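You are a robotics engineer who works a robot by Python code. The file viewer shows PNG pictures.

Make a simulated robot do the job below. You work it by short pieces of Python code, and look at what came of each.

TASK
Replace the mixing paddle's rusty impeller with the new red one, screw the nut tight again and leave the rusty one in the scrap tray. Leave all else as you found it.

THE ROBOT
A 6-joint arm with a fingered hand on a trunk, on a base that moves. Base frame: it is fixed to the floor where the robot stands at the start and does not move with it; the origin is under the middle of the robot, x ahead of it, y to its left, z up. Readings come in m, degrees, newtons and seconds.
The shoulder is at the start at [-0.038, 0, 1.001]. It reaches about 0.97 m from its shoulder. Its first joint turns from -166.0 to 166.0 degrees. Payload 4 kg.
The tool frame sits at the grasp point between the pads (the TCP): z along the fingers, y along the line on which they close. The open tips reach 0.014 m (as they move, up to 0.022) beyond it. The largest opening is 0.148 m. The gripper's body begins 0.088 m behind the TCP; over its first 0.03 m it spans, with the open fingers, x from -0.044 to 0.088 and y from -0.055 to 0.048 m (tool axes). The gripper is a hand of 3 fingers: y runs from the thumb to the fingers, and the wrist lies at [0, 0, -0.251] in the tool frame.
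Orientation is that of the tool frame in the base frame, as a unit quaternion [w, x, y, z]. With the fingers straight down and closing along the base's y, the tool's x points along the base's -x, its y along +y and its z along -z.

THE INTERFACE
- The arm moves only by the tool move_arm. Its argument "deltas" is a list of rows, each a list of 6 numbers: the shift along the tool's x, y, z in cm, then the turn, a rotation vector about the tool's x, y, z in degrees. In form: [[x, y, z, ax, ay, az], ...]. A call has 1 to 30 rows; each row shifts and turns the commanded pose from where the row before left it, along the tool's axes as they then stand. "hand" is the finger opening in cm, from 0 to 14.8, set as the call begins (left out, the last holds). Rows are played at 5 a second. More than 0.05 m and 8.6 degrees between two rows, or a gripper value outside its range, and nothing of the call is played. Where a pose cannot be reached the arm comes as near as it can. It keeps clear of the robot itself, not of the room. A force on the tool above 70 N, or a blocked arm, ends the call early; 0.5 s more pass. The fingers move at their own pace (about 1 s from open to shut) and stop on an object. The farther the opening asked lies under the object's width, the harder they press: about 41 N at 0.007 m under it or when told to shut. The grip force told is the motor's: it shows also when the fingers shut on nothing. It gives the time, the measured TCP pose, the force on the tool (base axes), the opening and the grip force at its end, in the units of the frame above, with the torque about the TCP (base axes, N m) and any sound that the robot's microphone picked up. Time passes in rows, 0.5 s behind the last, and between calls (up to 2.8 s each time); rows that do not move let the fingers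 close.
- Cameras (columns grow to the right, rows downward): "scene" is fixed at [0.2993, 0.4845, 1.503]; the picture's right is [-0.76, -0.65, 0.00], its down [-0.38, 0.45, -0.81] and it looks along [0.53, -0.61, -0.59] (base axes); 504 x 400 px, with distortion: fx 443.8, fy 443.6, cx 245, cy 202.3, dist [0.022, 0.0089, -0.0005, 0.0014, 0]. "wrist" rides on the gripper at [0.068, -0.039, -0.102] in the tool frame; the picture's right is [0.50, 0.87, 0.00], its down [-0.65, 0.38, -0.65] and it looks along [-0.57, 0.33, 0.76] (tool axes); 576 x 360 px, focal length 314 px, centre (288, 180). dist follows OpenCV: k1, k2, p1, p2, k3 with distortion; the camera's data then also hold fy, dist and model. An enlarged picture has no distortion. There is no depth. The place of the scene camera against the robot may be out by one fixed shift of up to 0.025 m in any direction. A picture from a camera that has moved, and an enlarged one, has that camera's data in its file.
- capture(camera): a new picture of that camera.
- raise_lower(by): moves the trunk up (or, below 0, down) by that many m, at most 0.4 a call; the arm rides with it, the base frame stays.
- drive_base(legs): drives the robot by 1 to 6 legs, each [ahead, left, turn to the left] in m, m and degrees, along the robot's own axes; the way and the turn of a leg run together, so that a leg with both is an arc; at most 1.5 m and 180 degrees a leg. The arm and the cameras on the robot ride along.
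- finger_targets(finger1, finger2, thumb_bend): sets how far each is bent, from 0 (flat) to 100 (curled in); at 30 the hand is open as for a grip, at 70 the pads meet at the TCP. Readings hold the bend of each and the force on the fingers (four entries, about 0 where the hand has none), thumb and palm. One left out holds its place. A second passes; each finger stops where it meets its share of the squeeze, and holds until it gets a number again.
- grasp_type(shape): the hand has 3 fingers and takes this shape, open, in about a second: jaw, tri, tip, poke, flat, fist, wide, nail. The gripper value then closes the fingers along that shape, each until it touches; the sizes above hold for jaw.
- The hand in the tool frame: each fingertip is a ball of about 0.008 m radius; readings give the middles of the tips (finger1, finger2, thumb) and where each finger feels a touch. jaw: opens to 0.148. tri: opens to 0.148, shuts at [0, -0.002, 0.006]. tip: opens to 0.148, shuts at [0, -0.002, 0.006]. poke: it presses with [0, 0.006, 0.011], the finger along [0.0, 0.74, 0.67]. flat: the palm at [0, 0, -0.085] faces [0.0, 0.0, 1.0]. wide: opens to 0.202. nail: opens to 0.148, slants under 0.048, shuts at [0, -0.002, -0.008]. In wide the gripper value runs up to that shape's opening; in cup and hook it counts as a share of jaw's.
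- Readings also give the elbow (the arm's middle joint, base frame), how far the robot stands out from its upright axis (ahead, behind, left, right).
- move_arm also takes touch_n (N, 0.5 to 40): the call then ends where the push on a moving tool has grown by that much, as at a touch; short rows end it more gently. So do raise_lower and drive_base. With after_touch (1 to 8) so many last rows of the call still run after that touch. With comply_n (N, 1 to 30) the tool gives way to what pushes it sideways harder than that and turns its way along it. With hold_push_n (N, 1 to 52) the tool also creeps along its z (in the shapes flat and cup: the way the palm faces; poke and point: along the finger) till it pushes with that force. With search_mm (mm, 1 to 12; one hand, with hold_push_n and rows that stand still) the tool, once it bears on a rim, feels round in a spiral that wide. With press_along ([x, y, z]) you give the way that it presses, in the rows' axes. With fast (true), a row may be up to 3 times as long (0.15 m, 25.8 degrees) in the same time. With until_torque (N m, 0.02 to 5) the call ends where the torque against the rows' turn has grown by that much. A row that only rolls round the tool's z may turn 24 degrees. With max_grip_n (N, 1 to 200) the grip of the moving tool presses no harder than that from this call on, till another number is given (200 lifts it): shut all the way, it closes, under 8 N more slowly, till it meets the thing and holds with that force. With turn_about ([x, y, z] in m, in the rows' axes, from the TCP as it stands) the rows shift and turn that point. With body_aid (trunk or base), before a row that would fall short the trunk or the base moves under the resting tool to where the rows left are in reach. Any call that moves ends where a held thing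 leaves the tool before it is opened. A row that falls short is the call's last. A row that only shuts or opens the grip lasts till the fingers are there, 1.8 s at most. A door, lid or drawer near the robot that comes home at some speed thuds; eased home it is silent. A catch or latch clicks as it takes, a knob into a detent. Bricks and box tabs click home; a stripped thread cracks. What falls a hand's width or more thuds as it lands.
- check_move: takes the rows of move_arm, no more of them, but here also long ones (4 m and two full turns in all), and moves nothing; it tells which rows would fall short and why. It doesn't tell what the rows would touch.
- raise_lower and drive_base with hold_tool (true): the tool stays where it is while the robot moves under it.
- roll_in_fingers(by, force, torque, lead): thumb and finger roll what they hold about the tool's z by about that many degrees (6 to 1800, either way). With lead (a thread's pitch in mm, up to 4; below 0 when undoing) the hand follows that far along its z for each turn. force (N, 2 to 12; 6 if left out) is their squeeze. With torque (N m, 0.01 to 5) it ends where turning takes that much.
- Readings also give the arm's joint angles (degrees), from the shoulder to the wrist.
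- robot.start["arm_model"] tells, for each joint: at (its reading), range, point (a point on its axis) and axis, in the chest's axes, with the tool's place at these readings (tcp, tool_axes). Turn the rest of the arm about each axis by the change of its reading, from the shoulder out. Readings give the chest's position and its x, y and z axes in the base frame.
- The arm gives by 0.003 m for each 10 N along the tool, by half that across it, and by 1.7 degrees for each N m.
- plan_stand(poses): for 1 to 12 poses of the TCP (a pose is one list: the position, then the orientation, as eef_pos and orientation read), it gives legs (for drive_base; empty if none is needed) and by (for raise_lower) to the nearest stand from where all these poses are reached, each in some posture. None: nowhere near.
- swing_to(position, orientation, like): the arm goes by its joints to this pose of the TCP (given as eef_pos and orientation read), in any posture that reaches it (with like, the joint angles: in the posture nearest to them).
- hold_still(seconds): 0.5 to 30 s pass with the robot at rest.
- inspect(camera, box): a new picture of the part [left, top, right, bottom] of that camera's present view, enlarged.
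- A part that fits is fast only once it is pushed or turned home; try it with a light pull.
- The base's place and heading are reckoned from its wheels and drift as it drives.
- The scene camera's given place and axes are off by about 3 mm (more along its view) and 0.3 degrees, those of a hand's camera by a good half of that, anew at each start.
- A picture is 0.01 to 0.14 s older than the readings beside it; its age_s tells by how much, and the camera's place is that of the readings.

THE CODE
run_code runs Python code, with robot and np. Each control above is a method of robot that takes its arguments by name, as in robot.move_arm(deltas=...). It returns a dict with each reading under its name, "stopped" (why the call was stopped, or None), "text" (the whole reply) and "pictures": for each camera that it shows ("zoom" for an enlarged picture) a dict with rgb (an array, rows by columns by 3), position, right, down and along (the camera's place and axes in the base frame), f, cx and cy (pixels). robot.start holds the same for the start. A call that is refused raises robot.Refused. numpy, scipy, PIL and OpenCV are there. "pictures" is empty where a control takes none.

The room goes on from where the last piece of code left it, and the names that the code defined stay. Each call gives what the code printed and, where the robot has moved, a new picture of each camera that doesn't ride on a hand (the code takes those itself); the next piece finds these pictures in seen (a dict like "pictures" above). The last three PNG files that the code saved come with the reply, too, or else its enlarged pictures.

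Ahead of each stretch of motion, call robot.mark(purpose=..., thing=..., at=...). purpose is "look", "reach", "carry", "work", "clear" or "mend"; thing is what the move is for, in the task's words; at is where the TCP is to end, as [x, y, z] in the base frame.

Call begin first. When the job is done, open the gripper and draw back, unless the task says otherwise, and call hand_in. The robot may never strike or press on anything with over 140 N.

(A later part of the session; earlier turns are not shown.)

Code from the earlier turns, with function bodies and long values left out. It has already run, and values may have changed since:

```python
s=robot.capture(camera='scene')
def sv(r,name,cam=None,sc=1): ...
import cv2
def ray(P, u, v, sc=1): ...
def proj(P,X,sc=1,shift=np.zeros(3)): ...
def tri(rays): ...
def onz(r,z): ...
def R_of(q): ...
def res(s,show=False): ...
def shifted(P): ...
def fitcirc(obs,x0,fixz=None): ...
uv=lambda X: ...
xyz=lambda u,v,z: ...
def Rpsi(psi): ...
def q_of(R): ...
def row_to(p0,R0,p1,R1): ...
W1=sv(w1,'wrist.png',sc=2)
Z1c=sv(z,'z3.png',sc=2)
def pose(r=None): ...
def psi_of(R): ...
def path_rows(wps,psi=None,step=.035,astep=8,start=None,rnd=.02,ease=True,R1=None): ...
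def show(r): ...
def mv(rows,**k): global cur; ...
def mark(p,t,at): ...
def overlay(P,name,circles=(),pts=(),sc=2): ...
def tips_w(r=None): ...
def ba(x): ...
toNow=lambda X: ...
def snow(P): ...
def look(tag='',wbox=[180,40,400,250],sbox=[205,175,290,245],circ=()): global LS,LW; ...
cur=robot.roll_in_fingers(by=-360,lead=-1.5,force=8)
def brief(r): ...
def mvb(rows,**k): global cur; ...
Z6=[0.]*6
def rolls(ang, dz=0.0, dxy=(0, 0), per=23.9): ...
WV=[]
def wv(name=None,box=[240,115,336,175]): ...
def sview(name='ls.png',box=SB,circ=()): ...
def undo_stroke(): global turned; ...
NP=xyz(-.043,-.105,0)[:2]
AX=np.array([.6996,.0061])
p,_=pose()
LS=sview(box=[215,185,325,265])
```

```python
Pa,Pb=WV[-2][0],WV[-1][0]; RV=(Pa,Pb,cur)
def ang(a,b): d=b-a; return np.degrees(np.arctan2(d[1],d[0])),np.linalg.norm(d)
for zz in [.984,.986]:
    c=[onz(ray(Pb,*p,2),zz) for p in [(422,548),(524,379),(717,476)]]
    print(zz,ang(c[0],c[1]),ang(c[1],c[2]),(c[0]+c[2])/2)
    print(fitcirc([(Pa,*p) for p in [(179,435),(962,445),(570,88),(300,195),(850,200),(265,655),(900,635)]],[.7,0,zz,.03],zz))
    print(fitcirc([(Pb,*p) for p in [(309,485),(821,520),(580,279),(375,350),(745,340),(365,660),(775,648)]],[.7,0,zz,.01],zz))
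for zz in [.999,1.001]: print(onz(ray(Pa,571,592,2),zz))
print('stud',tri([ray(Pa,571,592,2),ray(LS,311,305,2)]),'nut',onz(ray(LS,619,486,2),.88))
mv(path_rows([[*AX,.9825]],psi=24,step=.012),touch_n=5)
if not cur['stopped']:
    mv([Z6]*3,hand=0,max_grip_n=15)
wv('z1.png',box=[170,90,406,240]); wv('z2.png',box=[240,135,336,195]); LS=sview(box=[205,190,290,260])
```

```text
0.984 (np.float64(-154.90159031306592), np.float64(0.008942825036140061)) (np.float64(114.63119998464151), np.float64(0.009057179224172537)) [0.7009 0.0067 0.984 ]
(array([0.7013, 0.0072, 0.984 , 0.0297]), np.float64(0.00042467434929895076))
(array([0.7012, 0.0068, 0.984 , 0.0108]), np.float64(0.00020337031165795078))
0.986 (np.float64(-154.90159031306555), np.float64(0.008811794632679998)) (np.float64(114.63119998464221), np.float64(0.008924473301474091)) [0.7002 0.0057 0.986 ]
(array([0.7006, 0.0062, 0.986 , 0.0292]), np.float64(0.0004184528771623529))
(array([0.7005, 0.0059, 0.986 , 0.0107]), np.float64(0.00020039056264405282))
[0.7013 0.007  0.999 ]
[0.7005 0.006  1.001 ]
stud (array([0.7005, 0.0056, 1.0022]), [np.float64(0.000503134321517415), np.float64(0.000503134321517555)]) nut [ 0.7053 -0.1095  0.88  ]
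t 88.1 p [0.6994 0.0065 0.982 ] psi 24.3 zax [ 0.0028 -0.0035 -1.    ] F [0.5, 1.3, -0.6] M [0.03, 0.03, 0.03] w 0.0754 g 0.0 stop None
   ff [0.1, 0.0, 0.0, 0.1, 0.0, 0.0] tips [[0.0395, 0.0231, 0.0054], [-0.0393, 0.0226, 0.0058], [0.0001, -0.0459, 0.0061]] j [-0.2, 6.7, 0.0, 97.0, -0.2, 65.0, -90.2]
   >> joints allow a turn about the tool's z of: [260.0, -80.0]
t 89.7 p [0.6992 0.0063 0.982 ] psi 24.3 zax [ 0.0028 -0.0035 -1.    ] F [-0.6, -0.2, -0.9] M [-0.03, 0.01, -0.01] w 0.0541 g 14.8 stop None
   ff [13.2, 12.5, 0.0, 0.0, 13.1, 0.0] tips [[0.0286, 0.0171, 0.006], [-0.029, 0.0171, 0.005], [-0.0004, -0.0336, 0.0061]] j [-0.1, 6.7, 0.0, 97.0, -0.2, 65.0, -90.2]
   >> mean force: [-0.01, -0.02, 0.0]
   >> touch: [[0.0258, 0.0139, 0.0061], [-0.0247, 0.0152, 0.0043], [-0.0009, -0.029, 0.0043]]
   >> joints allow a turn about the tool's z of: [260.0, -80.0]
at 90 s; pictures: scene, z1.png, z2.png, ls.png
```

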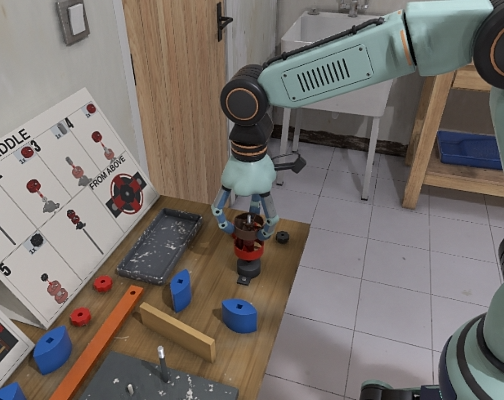

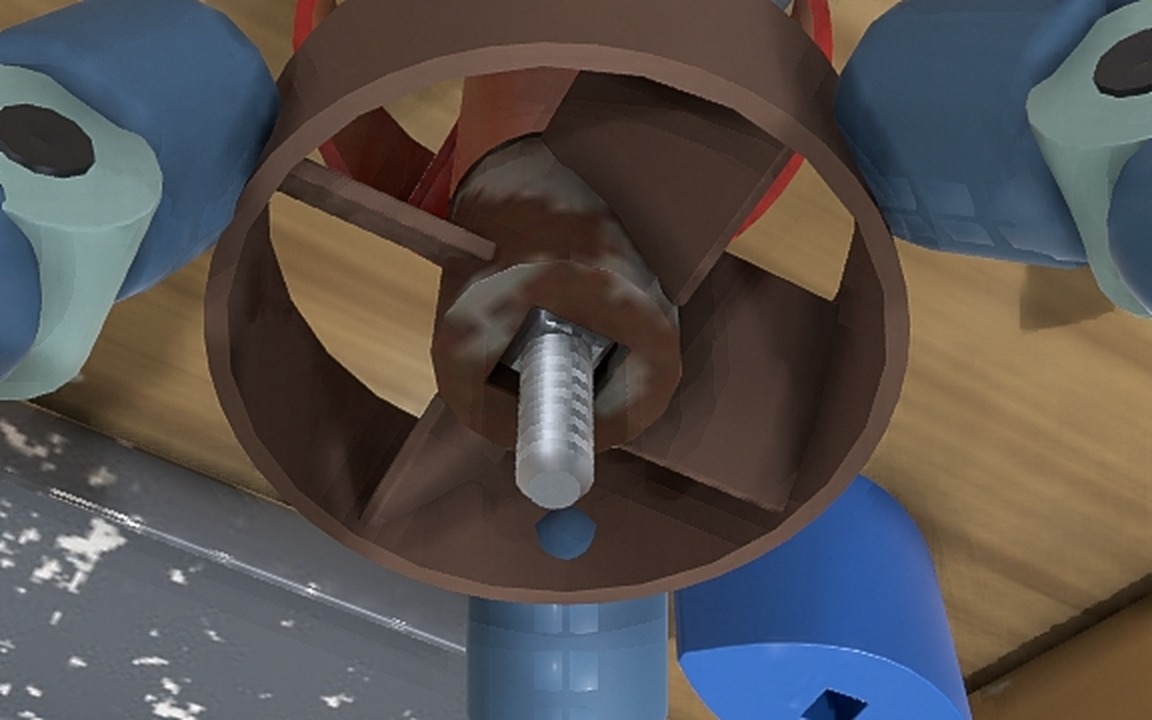

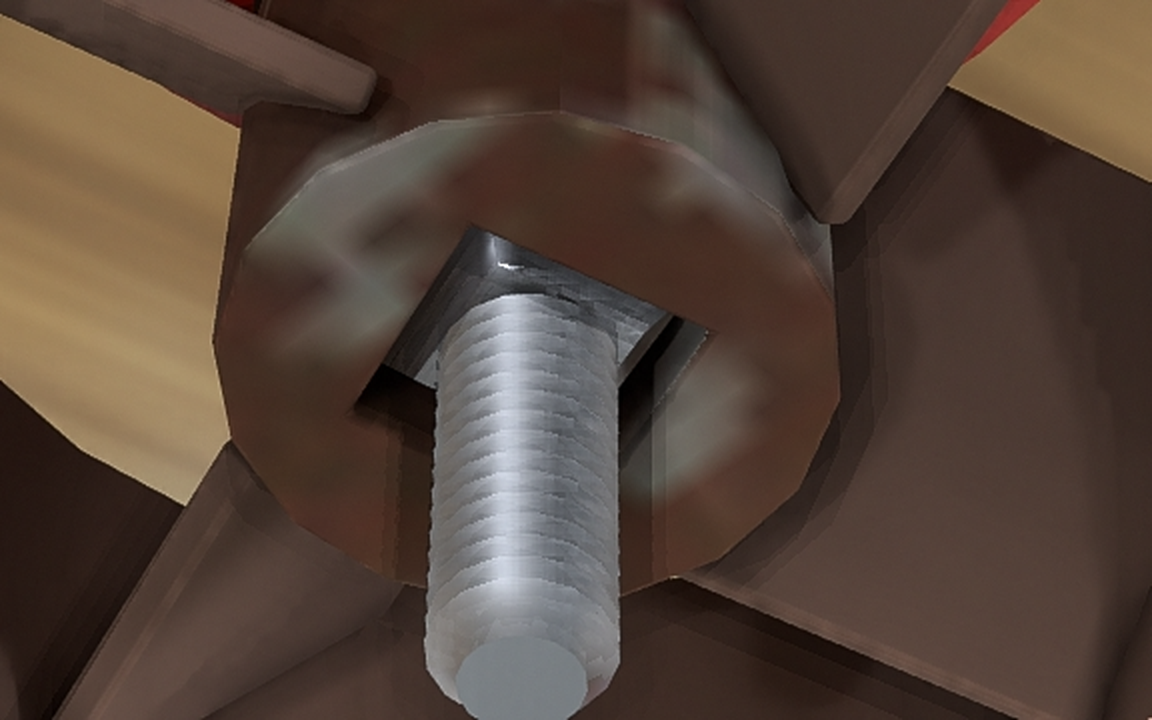

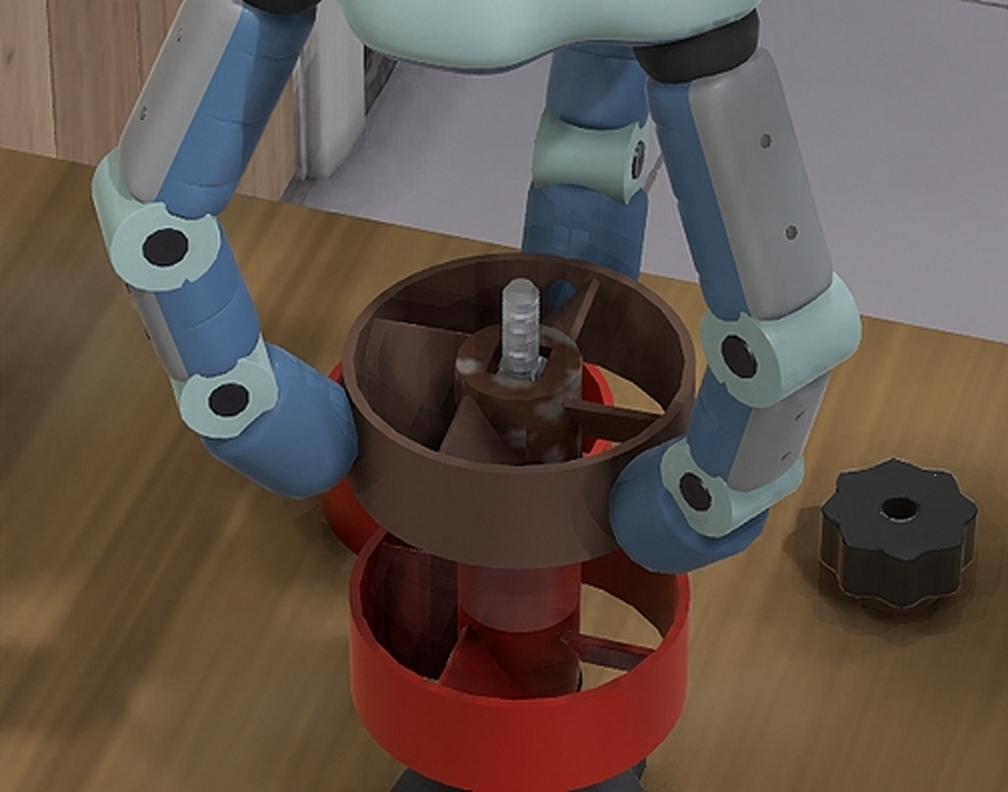

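```python
RUST_REF=(WV[-2][0],WV[-1][0],cur)
mark('carry','rusty impeller',[*xyz(.19,-.01,.884)])
mv([[0,0,-.5,0,0,0]]*10,touch_n=12)
w3=robot.capture(camera='wrist'); W3=sv(w3,'wrist.png',sc=2)
LS=sview(box=[215,180,285,245]); LS_bare=LS
LT=sview('z1.png',box=[105,195,215,295])
```

```text
t 92.1 p [0.6994 0.007  1.0322] psi 24.3 zax [ 0.0028 -0.0035 -1.    ] F [-1.1, 0.2, -0.3] M [0.03, 0.0, 0.01] w 0.0535 g 14.7 stop None
   ff [12.9, 13.2, 0.0, 0.1, 13.3, 0.0] tips [[0.0286, 0.0171, 0.006], [-0.029, 0.0171, 0.005], [-0.0004, -0.0336, 0.0061]] j [-0.1, 4.7, 0.0, 91.3, -0.2, 72.7, -90.3]
   >> touch: [[0.0249, 0.0134, 0.0064], [-0.0246, 0.0156, 0.0045], [-0.0008, -0.0285, 0.0051]]
   >> joints allow a turn about the tool's z of: [260.0, -80.0]
at 92 s; pictures: scene, wrist.png, ls.png, z1.png
```

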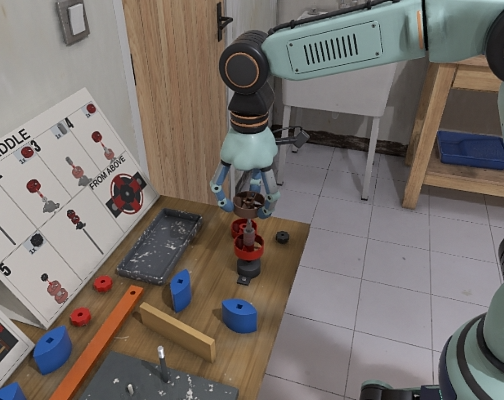

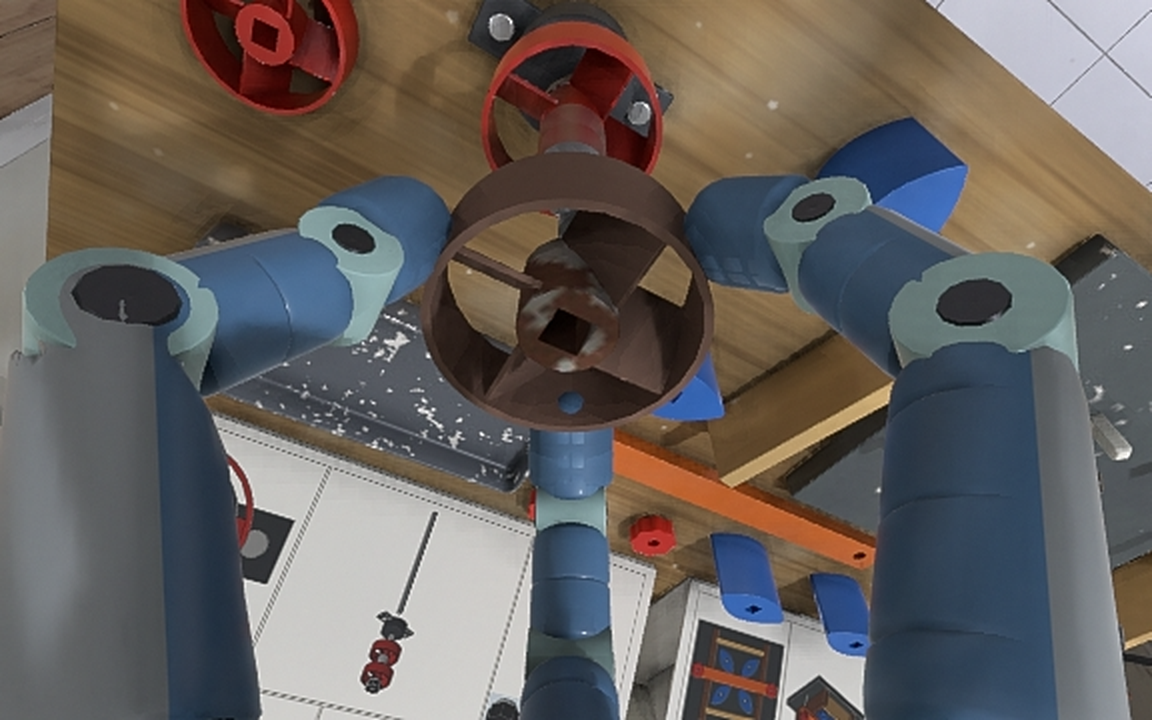

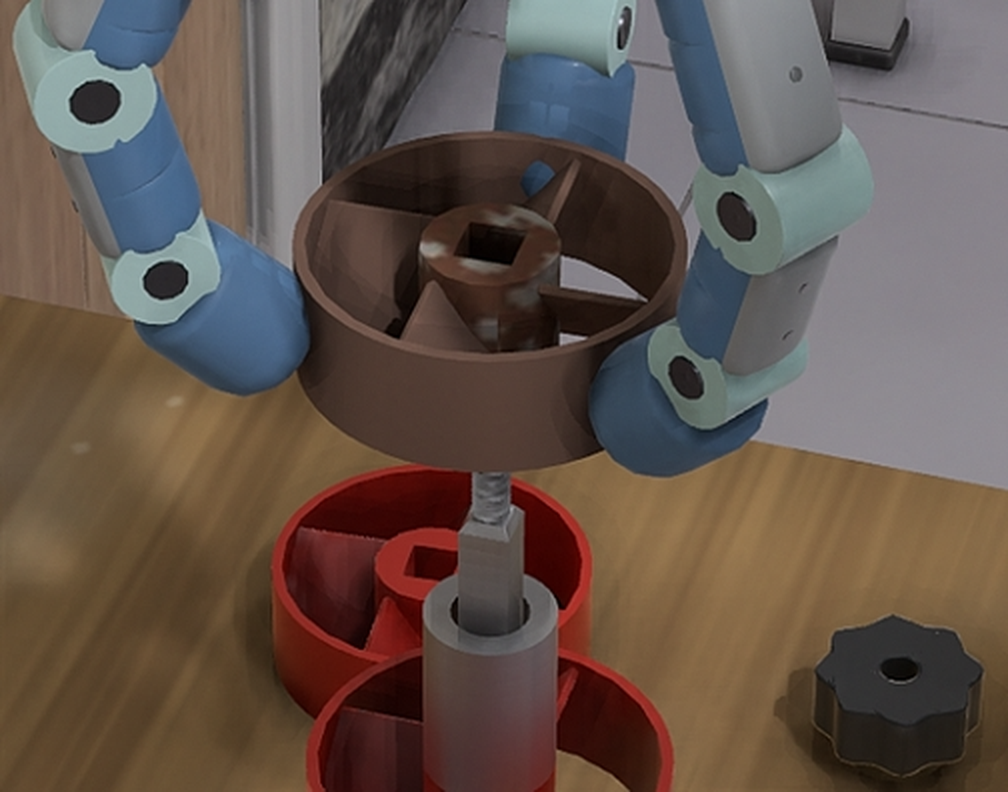

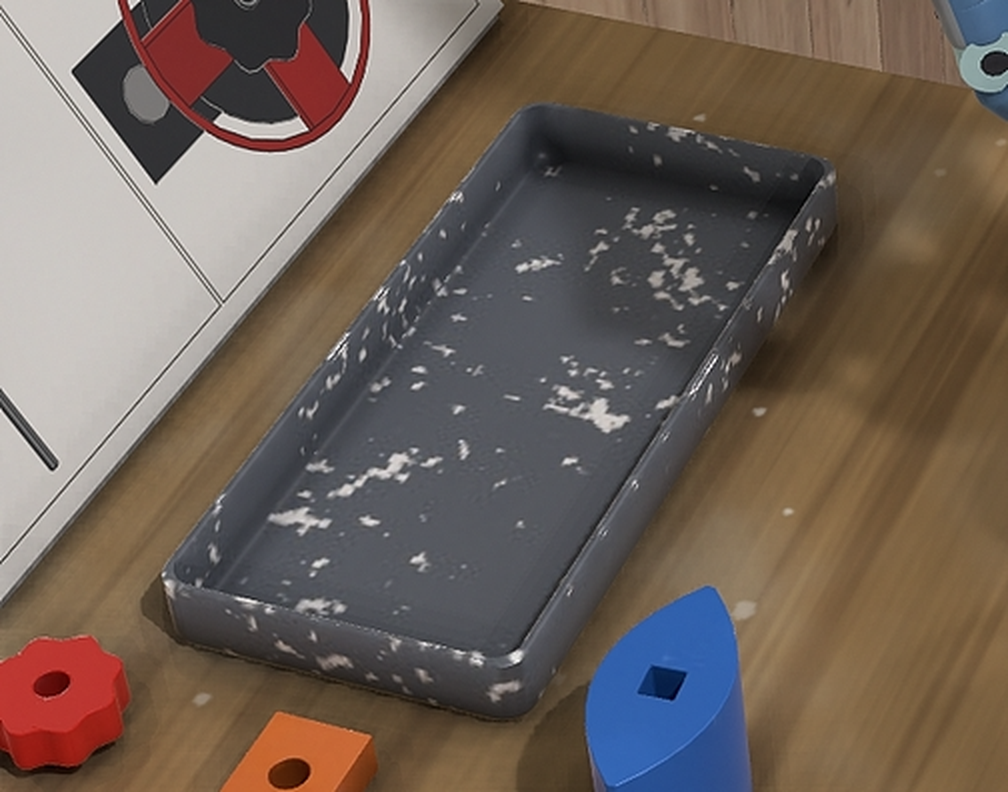

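```python
O=np.array([.6994,.0064,0]); A=np.radians(23.7); U=np.array([np.cos(A),np.sin(A),0]); V=np.array([-np.sin(A),np.cos(A),0])
print('floor spot',uv(tri([ray(LT,600,412,2),ray(Z1c,603,318,2)])[0]),uv(tri([ray(LT,298,518,2),ray(Z1c,680,560,2)])[0]))
for zz in [.884,.887]:
  print(zz)
  for p in [(808,200),(680,395),(525,640),(510,125),(340,348),(178,560),(560,108),(800,157),(210,592),(480,656)]:
    print(p,uv(onz(ray(LT,*p,2),zz)))
print('board',[uv(onz(ray(LT,*p,2),.864)) for p in [(500,18),(0,605)]])
Sn=snow(s['pictures']['scene'])
print('board pt',uv(tri([ray(Sn,254,388,2),ray(W1,435,423,2)])[0]))
print('new imp',tri([ray(LS,433,563,2),ray(W3,264,35,2)]), onz(ray(W3,264,35,2),.883))
```

```text
floor spot [ 0.1728 -0.014   0.867 ] [0.2299 0.0461 0.8664]
0.884
(808, 200) [ 0.1468 -0.0961  0.884 ]
(680, 395) [ 0.1472 -0.0101  0.884 ]
(525, 640) [0.1462 0.0824 0.884 ]
(510, 125) [ 0.2419 -0.1023  0.884 ]
(340, 348) [0.2408 0.0001 0.884 ]
(178, 560) [0.2401 0.0837 0.884 ]
(560, 108) [ 0.2317 -0.114   0.884 ]
(800, 157) [ 0.1565 -0.1136  0.884 ]
(210, 592) [0.2268 0.0911 0.884 ]
(480, 656) [0.1541 0.0905 0.884 ]
0.887
(808, 200) [ 0.1452 -0.0926  0.887 ]
(680, 395) [ 0.1455 -0.007   0.887 ]
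(525, 640) [0.1446 0.085  0.887 ]
(510, 125) [ 0.2398 -0.0988  0.887 ]
(340, 348) [0.2387 0.0031 0.887 ]
(178, 560) [0.238  0.0862 0.887 ]
(560, 108) [ 0.2297 -0.1105  0.887 ]
(800, 157) [ 0.1548 -0.1101  0.887 ]
(210, 592) [0.2248 0.0936 0.887 ]
(480, 656) [0.1525 0.0931 0.887 ]
board [array([ 0.2835, -0.1743,  0.864 ]), array([0.2882, 0.0943, 0.864 ])]
board pt [ 0.3149 -0.0902  0.9234]
new imp (array([ 0.7821, -0.0735,  0.8841]), [np.float64(0.0004794418658293031), np.float64(0.0004794418658293096)]) [ 0.7821 -0.0737  0.883 ]
at 92 s; pictures: none, as the robot has not moved
```

```python
TP=xyz(.181,-.02,0)[:2]
mark('carry','rusty impeller',[*TP,.884])
rows=path_rows([[*TP,1.035],[*TP,.903]],psi=-6.3,rnd=.07,step=.03)
print(robot.check_move(deltas=rows)['text'][:200])
mv(rows)
LS=sview(box=[125,195,210,275]); wv('z1.png',box=[130,40,446,240])
```

```text
every row is in reach
fingertips at the last pose, as now bent (base frame): [[0.847, 0.081, 0.898], [0.905, 0.074, 0.899], [0.87, 0.027, 0.898]]
t 95.0 p [0.8754 0.0616 0.9036] psi -6.3 zax [ 0.0001  0.002  -1.    ] F [0.1, 0.4, -2.1] M [0.01, -0.01, 0.0] w 0.0534 g 14.7 stop None
   ff [12.8, 13.2, 0.1, 0.0, 13.0, 0.1] tips [[0.0286, 0.0171, 0.006], [-0.029, 0.0171, 0.005], [-0.0004, -0.0336, 0.0061]] j [2.0, 40.6, 0.0, 52.1, 0.6, 75.9, -62.0]
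   >> touch: [[0.0252, 0.0144, 0.0057], [-0.0243, 0.0155, 0.0051], [-0.0012, -0.0294, 0.0046]]
   >> joints allow a turn about the tool's z of: [230.0, -110.0]
at 95 s; pictures: scene, ls.png, z1.png
```

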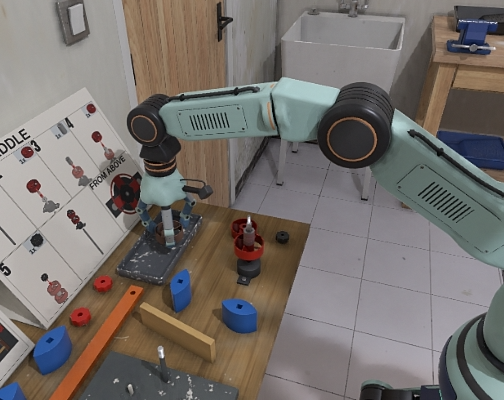

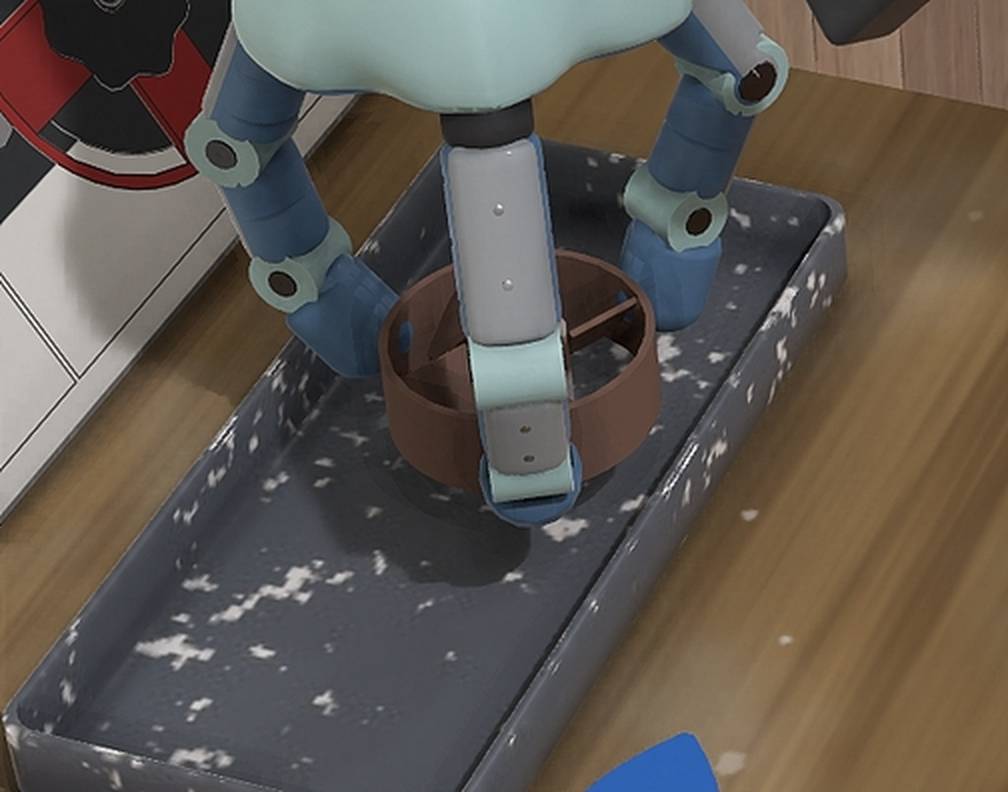

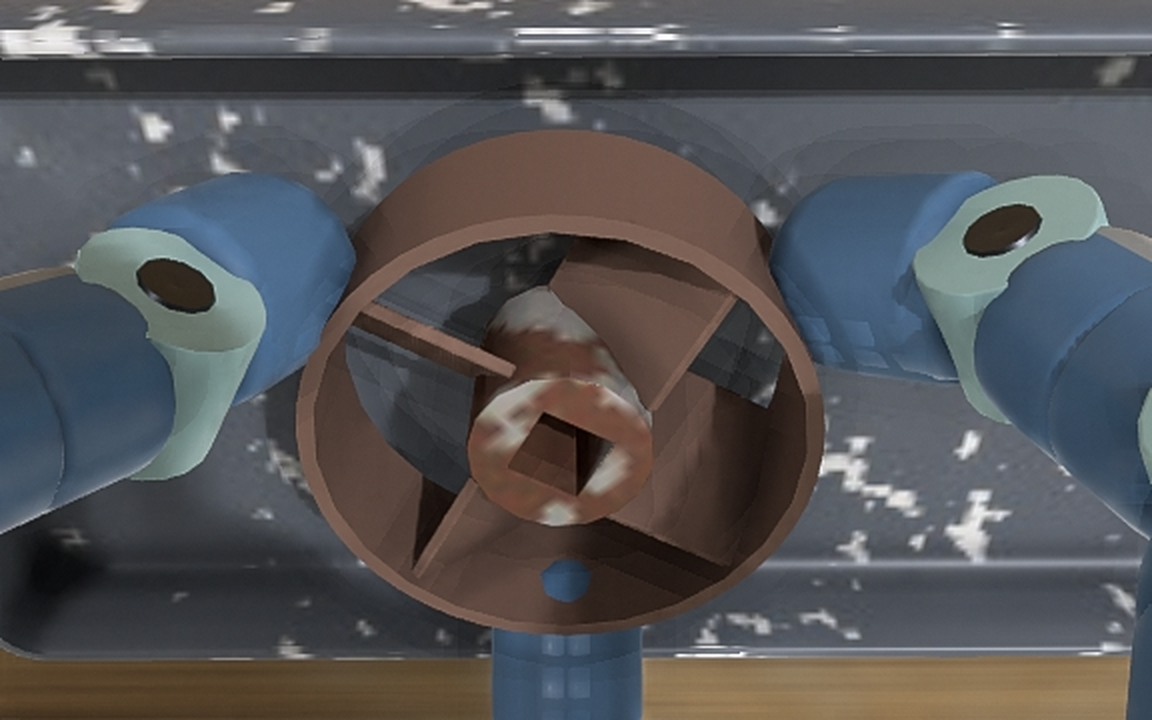

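```python
P=WV[-1][0]
print(uv(pose()[0]),[uv(onz(ray(P,*p,2),.885)) for p in [(560,56),(700,648)]])
near=uv(onz(ray(P,560,56,2),.885))[0]; du=near+.0345-uv(pose()[0])[0]; print(du)
du=float(np.clip(du,-.003,.003))
p,_=pose(); 
rows=path_rows([p+du*U-[0,0,.008]],step=.004,ease=False)+[[0,0,.2,0,0,0]]*8
mv(rows,touch_n=2)
LS=sview(box=[125,195,210,275]); wv('z1.png',box=[130,40,446,240])
```

```text
[ 0.1833 -0.0202  0.9036] [array([ 0.1447, -0.0214,  0.885 ]), array([ 0.2366, -0.0002,  0.885 ])]
-0.004121003823265745
t 97.9 p [0.872  0.0596 0.8813] psi -6.2 zax [ 0.  0. -1.] F [-0.7, 0.5, -0.4] M [-0.04, 0.01, 0.03] w 0.0535 g 14.9 stop stopped in row 11: the force on the tool changed by as much as was asked; the commanded pose now lies on the row's line, as far along as the tool got
   ff [13.1, 13.4, 0.1, 0.0, 13.7, 0.0] tips [[0.0286, 0.0171, 0.006], [-0.029, 0.0171, 0.005], [0.0001, -0.0342, 0.0055]] j [2.0, 40.7, 0.0, 55.7, 0.5, 72.2, -62.0]
   >> touch: [[0.0247, 0.0135, 0.006], [-0.0248, 0.0149, 0.0058], [-0.0012, -0.0288, 0.0056]]
   >> joints allow a turn about the tool's z of: [230.0, -110.0]
   >> stopped in row 11: the force on the tool changed by as much as was asked; the commanded pose now lies on the row's line, as far along as the tool got
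at 98 s; pictures: scene, ls.png, z1.png
```

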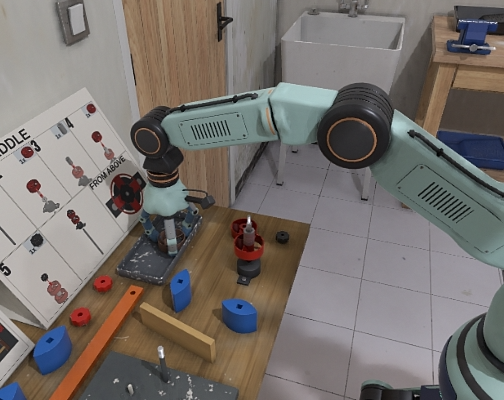

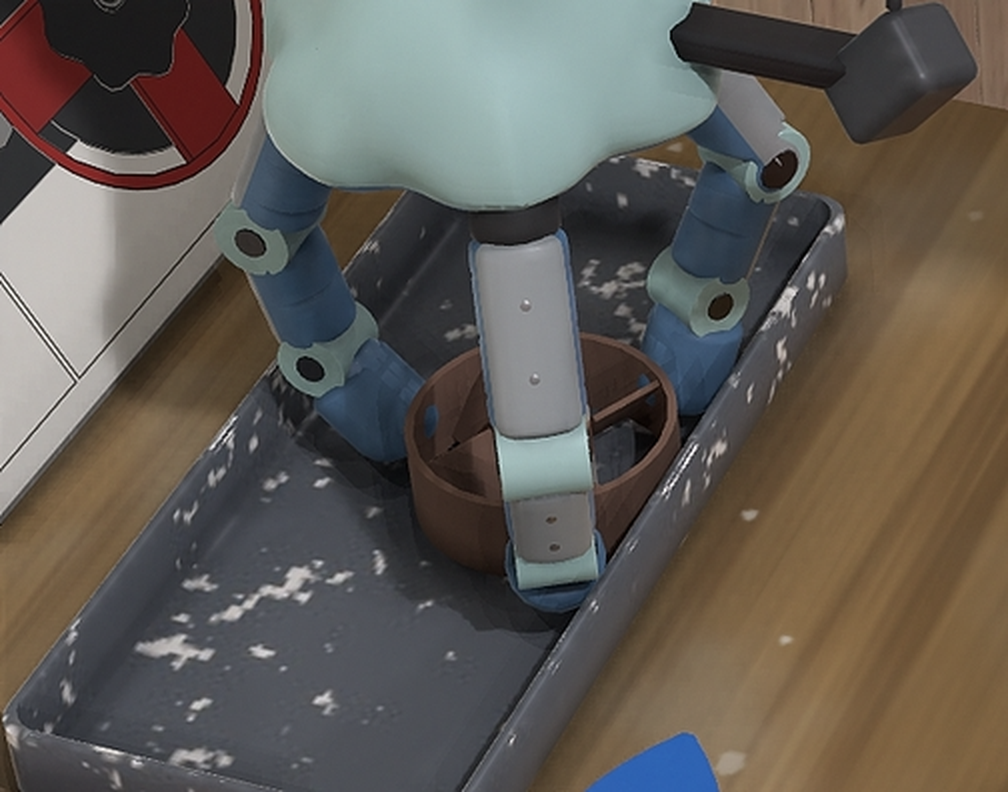

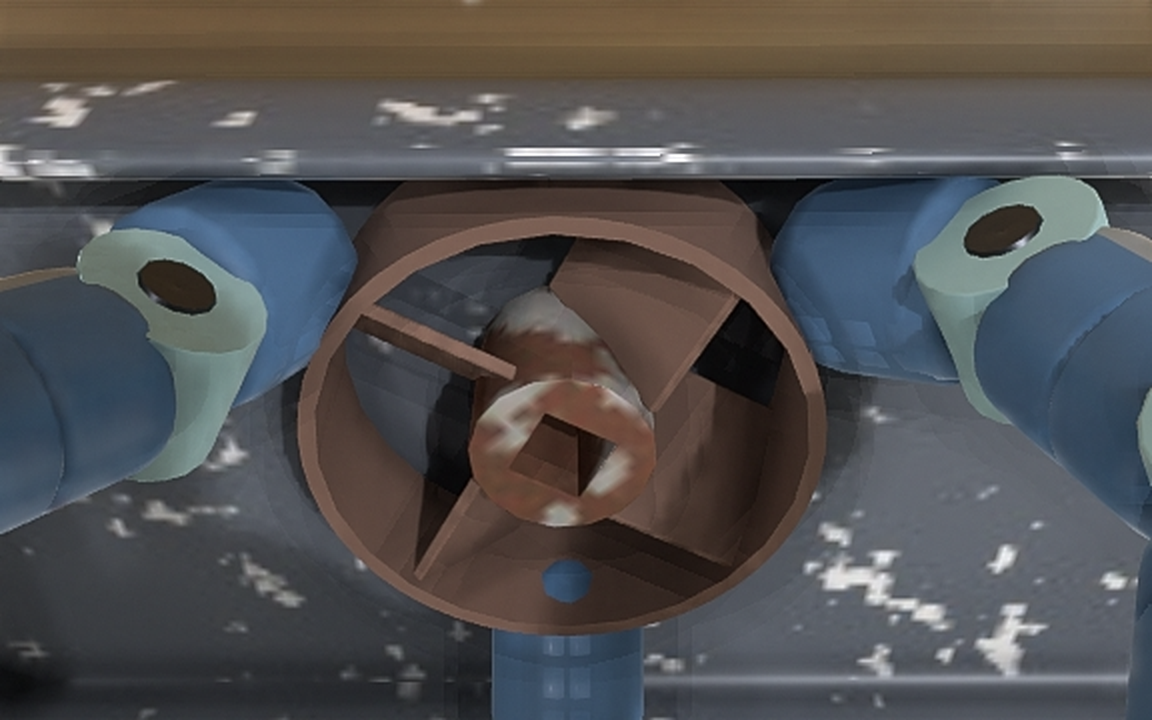

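```python
p,_=pose()
mark('clear','rusty impeller',[p[0],p[1],.91])
mvb([Z6,[0,0,-.8,0,0,0],[0,0,-2.2,0,0,0]],hand=6.1)
IP=np.array([.7821,-.0736])
mark('reach','new red impeller',[*IP,.8815])
p,_=pose()
mv(path_rows([[p[0],p[1],.935],[*IP,.935],[*IP,.912]],psi=28.3,rnd=.025,step=.03),hand=7.6)
wv('z1.png',box=[200,55,376,175]); wv('z2.png',box=[240,85,336,145]); LS=sview(box=[140,180,300,290])
```

```text
t 100 [0.871  0.0589 0.9108] psi -6 j7 -62.0 F [-0.5, 0.8, -0.3] M [-0.02, 0.03, -0.01] w 0.0613 g 0.1 [54.0, 54.0, 53.0] None []
t 101.8 p [ 0.781  -0.0737  0.9136] psi 28.1 zax [ 0.0039  0.001  -1.    ] F [0.5, 0.5, -0.4] M [0.01, -0.03, 0.02] w 0.0757 g 0.1 stop None
   ff [0.1, 0.0, 0.0, 0.0, 0.1, 0.0] tips [[0.0409, 0.023, 0.0055], [-0.039, 0.0231, 0.0061], [0.0002, -0.0452, 0.0056]] j [12.4, 18.3, 0.0, 91.5, 2.9, 58.9, -108.0]
   >> joints allow a turn about the tool's z of: [280.0, -60.0]
at 102 s; pictures: scene, z1.png, z2.png, ls.png
```

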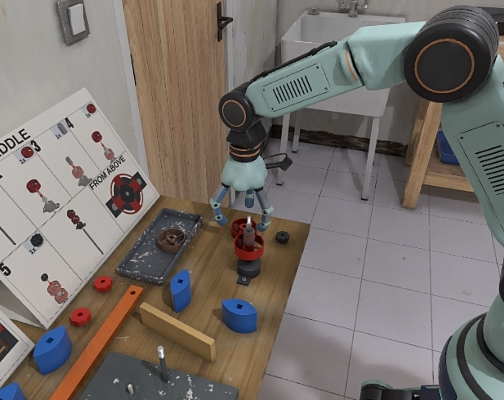

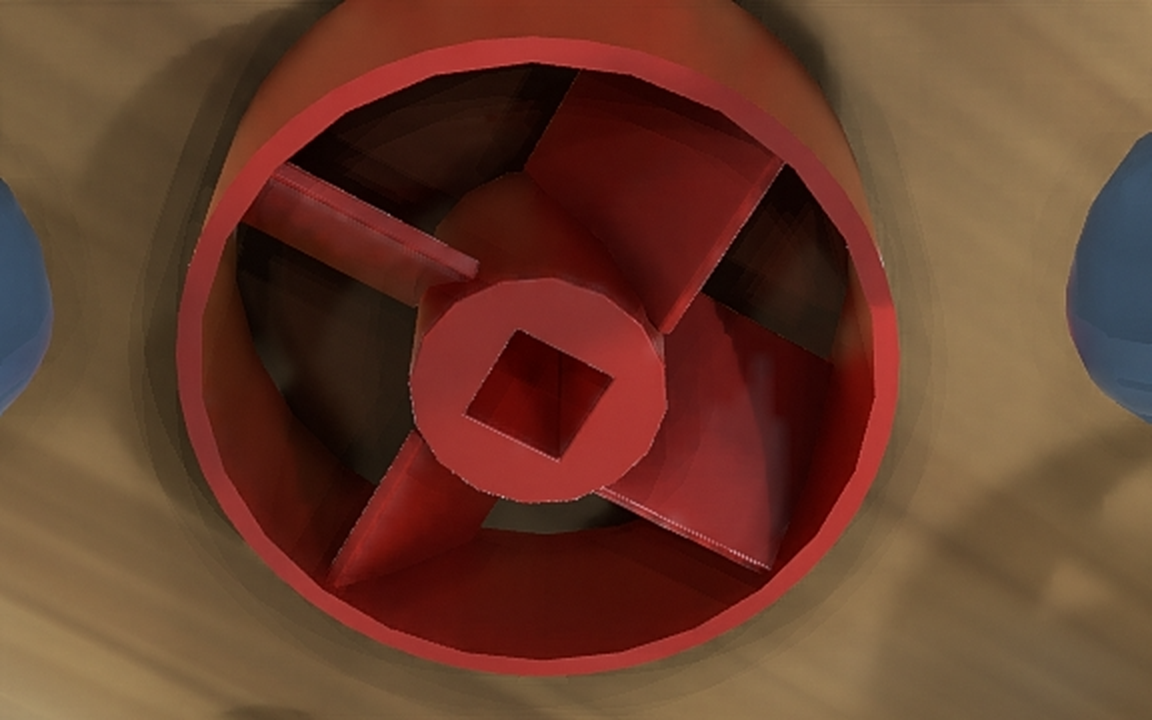

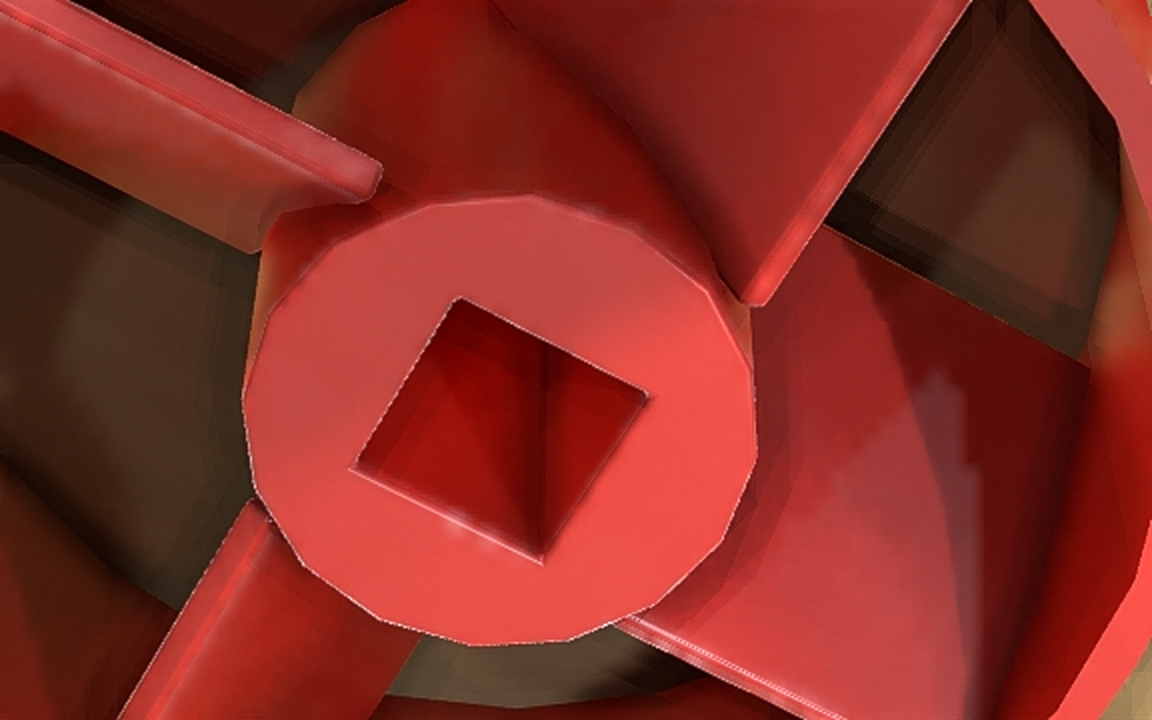

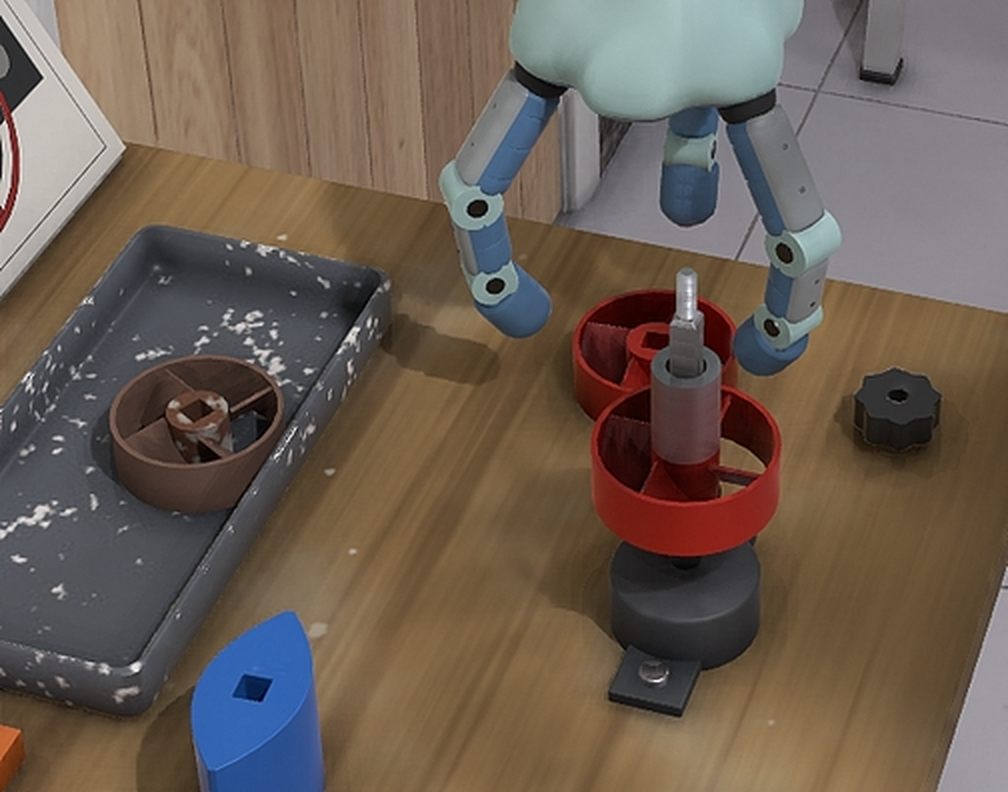

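```python
Pa,Pb=WV[-2][0],WV[-1][0]
for zz in [.883]:
    c=[onz(ray(Pb,*p,2),zz) for p in [(350,469),(458,296),(650,396),(542,565)]]
    print([ang(c[i],c[(i+1)%4]) for i in range(4)],np.mean(c,0))
    print(fitcirc([(Pa,*p) for p in [(177,350),(899,360),(540,36),(540,677),(290,125),(790,130),(270,565),(810,572)]],[.78,-.07,zz,.03],zz))
C=np.mean(c,0)[:2]+[-.0004,.0004]; print(C)
mv(path_rows([[*C,.8815]],psi=28.3,step=.011),touch_n=4)
if not cur['stopped']:
    mv([Z6]*3,hand=0,max_grip_n=15)
wv('z1.png',box=[170,90,406,240]); wv('z2.png',box=[240,135,336,195]); LS=sview(box=[205,190,290,260])
```

```text
[(np.float64(-151.97761359153944), np.float64(0.00891250295105522)), (np.float64(117.99647024073423), np.float64(0.0086711701879471)), (np.float64(29.386356787701622), np.float64(0.008929798460644248)), (np.float64(-62.09813858874297), np.float64(0.008883749641964601))] [ 0.7817 -0.0744  0.883 ]
(array([ 0.7816, -0.0743,  0.883 ,  0.0285]), np.float64(0.00012453244059764182))
[ 0.7813 -0.074 ]
t 103.5 p [ 0.7821 -0.0733  0.8808] psi 28.1 zax [-0.0034 -0.0029 -1.    ] F [1.1, -0.5, -0.3] M [-0.02, 0.01, -0.02] w 0.0757 g 0.0 stop None
   ff [0.0, 0.0, 0.0, 0.0, 0.0, 0.0] tips [[0.0409, 0.023, 0.0055], [-0.039, 0.0231, 0.0061], [0.0002, -0.0452, 0.0056]] j [12.1, 20.9, 0.0, 93.0, 2.7, 55.3, -107.7]
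   >> joints allow a turn about the tool's z of: [280.0, -60.0]
t 105.4 p [ 0.7821 -0.0733  0.8807] psi 28.1 zax [-0.0034 -0.0029 -1.    ] F [-0.4, -0.7, 0.3] M [-0.03, 0.0, 0.0] w 0.0537 g 15.1 stop None
   ff [12.0, 13.0, 0.0, 0.0, 13.2, 0.0] tips [[0.0292, 0.0169, 0.0052], [-0.0291, 0.0183, 0.0064], [0.0002, -0.0334, 0.0061]] j [12.1, 20.9, 0.0, 93.0, 2.6, 55.3, -107.6]
   >> mean force: [0.2, -0.38, 0.2]
   >> touch: [[0.0246, 0.0129, 0.005], [-0.0249, 0.0153, 0.0055], [-0.0007, -0.0291, 0.0066]]
   >> joints allow a turn about the tool's z of: [280.0, -60.0]
at 105 s; pictures: scene, z1.png, z2.png, ls.png
```

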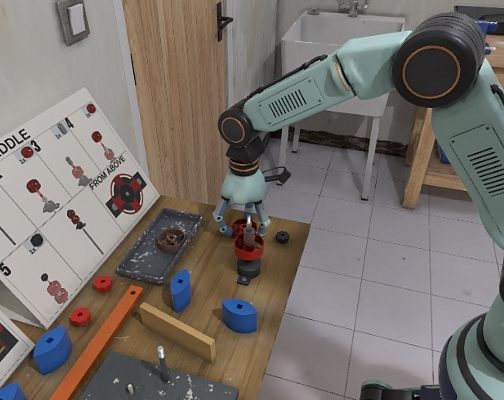

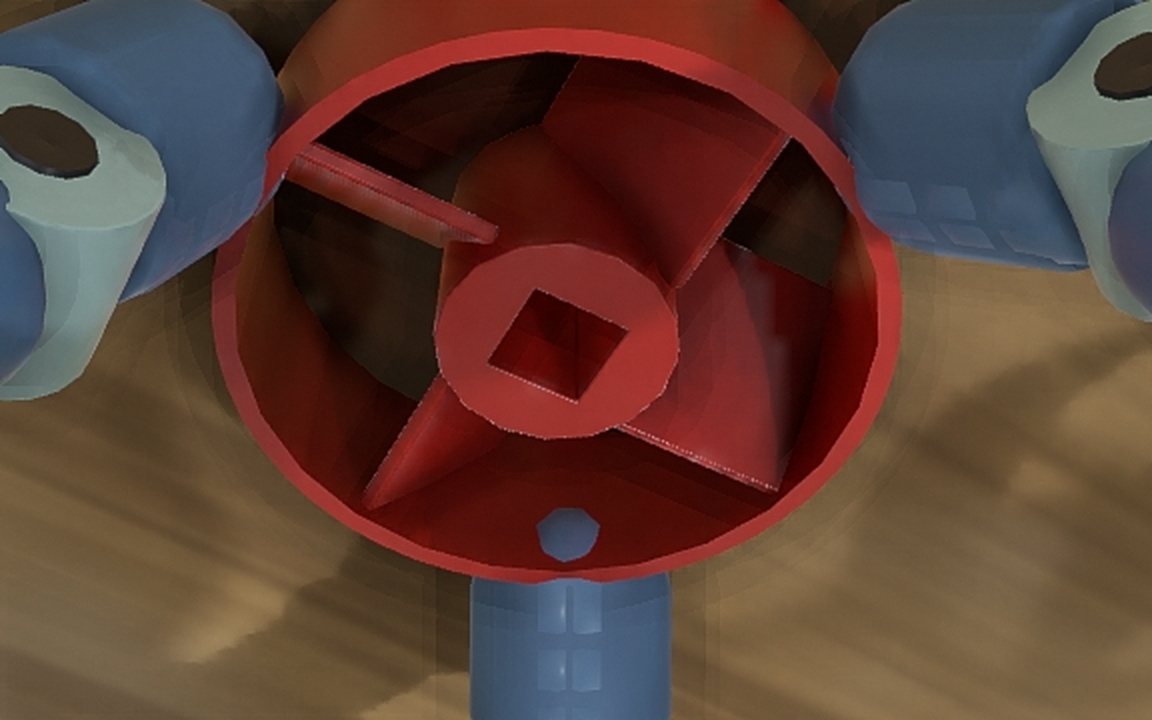

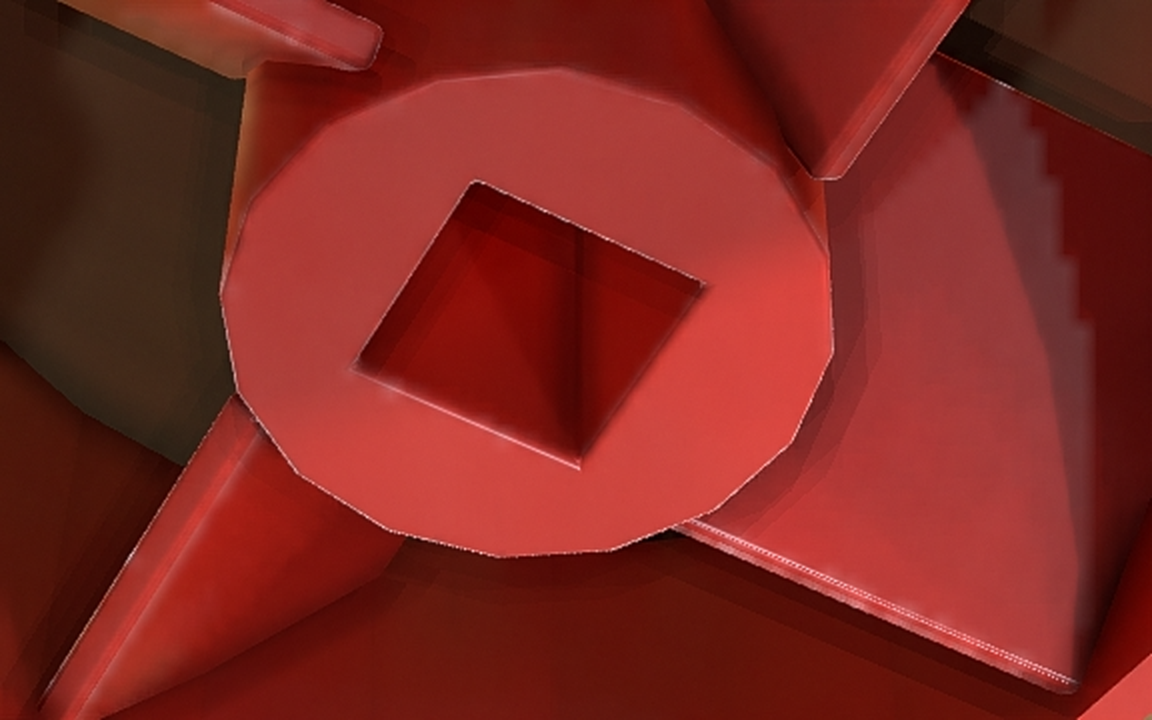

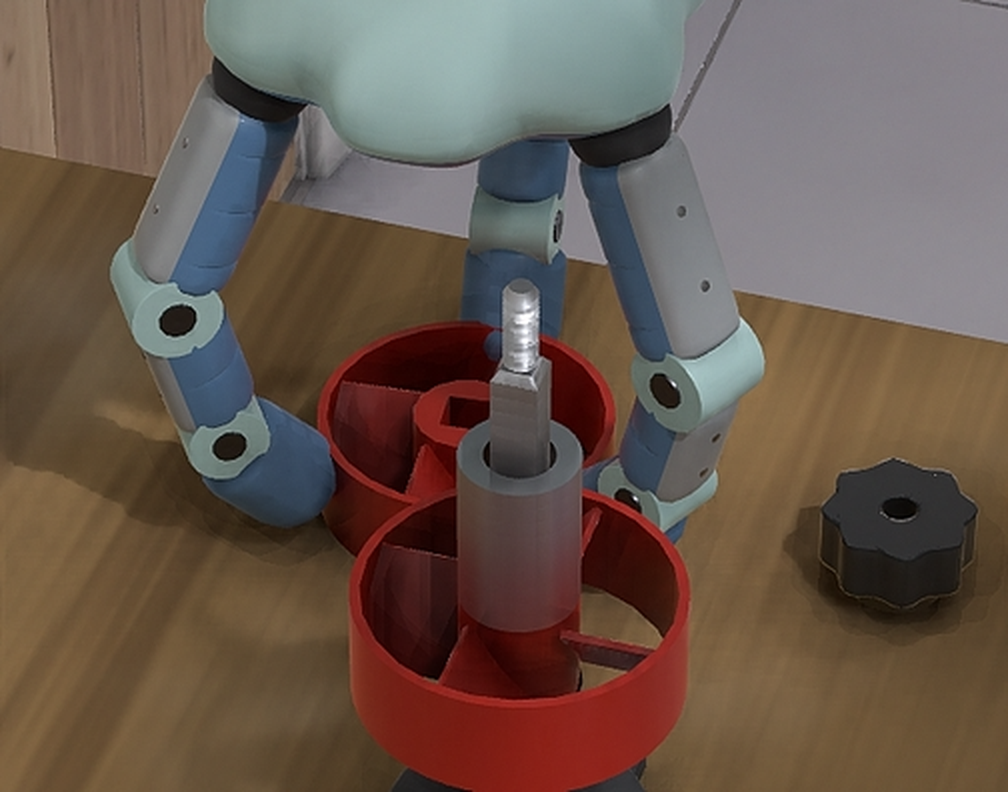

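```python
mark('carry','new red impeller',[.6993,.0066,.9845])
p,_=pose()
mv(path_rows([[p[0],p[1],1.047],[.6994,.0068,1.047],[.6994,.0068,1.0325]],psi=24.3,rnd=.03,step=.028))
w4=robot.capture(camera='wrist'); W4=sv(w4,'wrist.png',sc=2)
LS=sview(box=[215,180,285,245])
def shiftof(A,B,box):
    x0,y0,x1,y1=box
    g=lambda P:cv2.GaussianBlur(cv2.cvtColor(P['rgb'].astype('uint8'),cv2.COLOR_RGB2GRAY).astype('float32'),(0,0),.8)
    a=g(A)[y0:y1,x0:x1]; b=g(B)
    M=np.array([[1,0,x0],[0,1,y0]],'float32')
    cc,M=cv2.findTransformECC(a,b,M,cv2.MOTION_TRANSLATION,(3,100,1e-6))
    return round(cc,3),M[0,2]-x0,M[1,2]-y0
print('wrist lower ring',shiftof(W3,W4,(238,5,335,70)))
print('scene finger2',shiftof(LS_bare,LS,(40,100,130,190)),'finger1',shiftof(LS_bare,LS,(335,70,440,200)))
```

```text
t 108.4 p [0.6994 0.0068 1.0323] psi 24.2 zax [ 0.0004 -0.002  -1.    ] F [-0.4, 0.7, -1.3] M [0.02, -0.02, -0.01] w 0.0537 g 14.9 stop None
   ff [11.6, 14.1, 0.0, 0.1, 14.9, 0.0] tips [[0.0292, 0.0169, 0.0052], [-0.0302, 0.0174, 0.0057], [-0.0003, -0.0346, 0.0056]] j [-0.2, 4.4, 0.0, 91.8, -0.1, 72.4, -90.2]
   >> touch: [[0.0241, 0.0146, 0.0053], [-0.0258, 0.0136, 0.006], [-0.0012, -0.0298, 0.0061]]
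   >> joints allow a turn about the tool's z of: [260.0, -80.0]
wrist lower ring (0.992, np.float32(-1.9665375), np.float32(1.6721606))
scene finger2 (0.994, np.float32(3.2980614), np.float32(1.3748932)) finger1 (0.968, np.float32(4.581726), np.float32(2.2641907))
at 108 s; pictures: scene, wrist.png, ls.png
```

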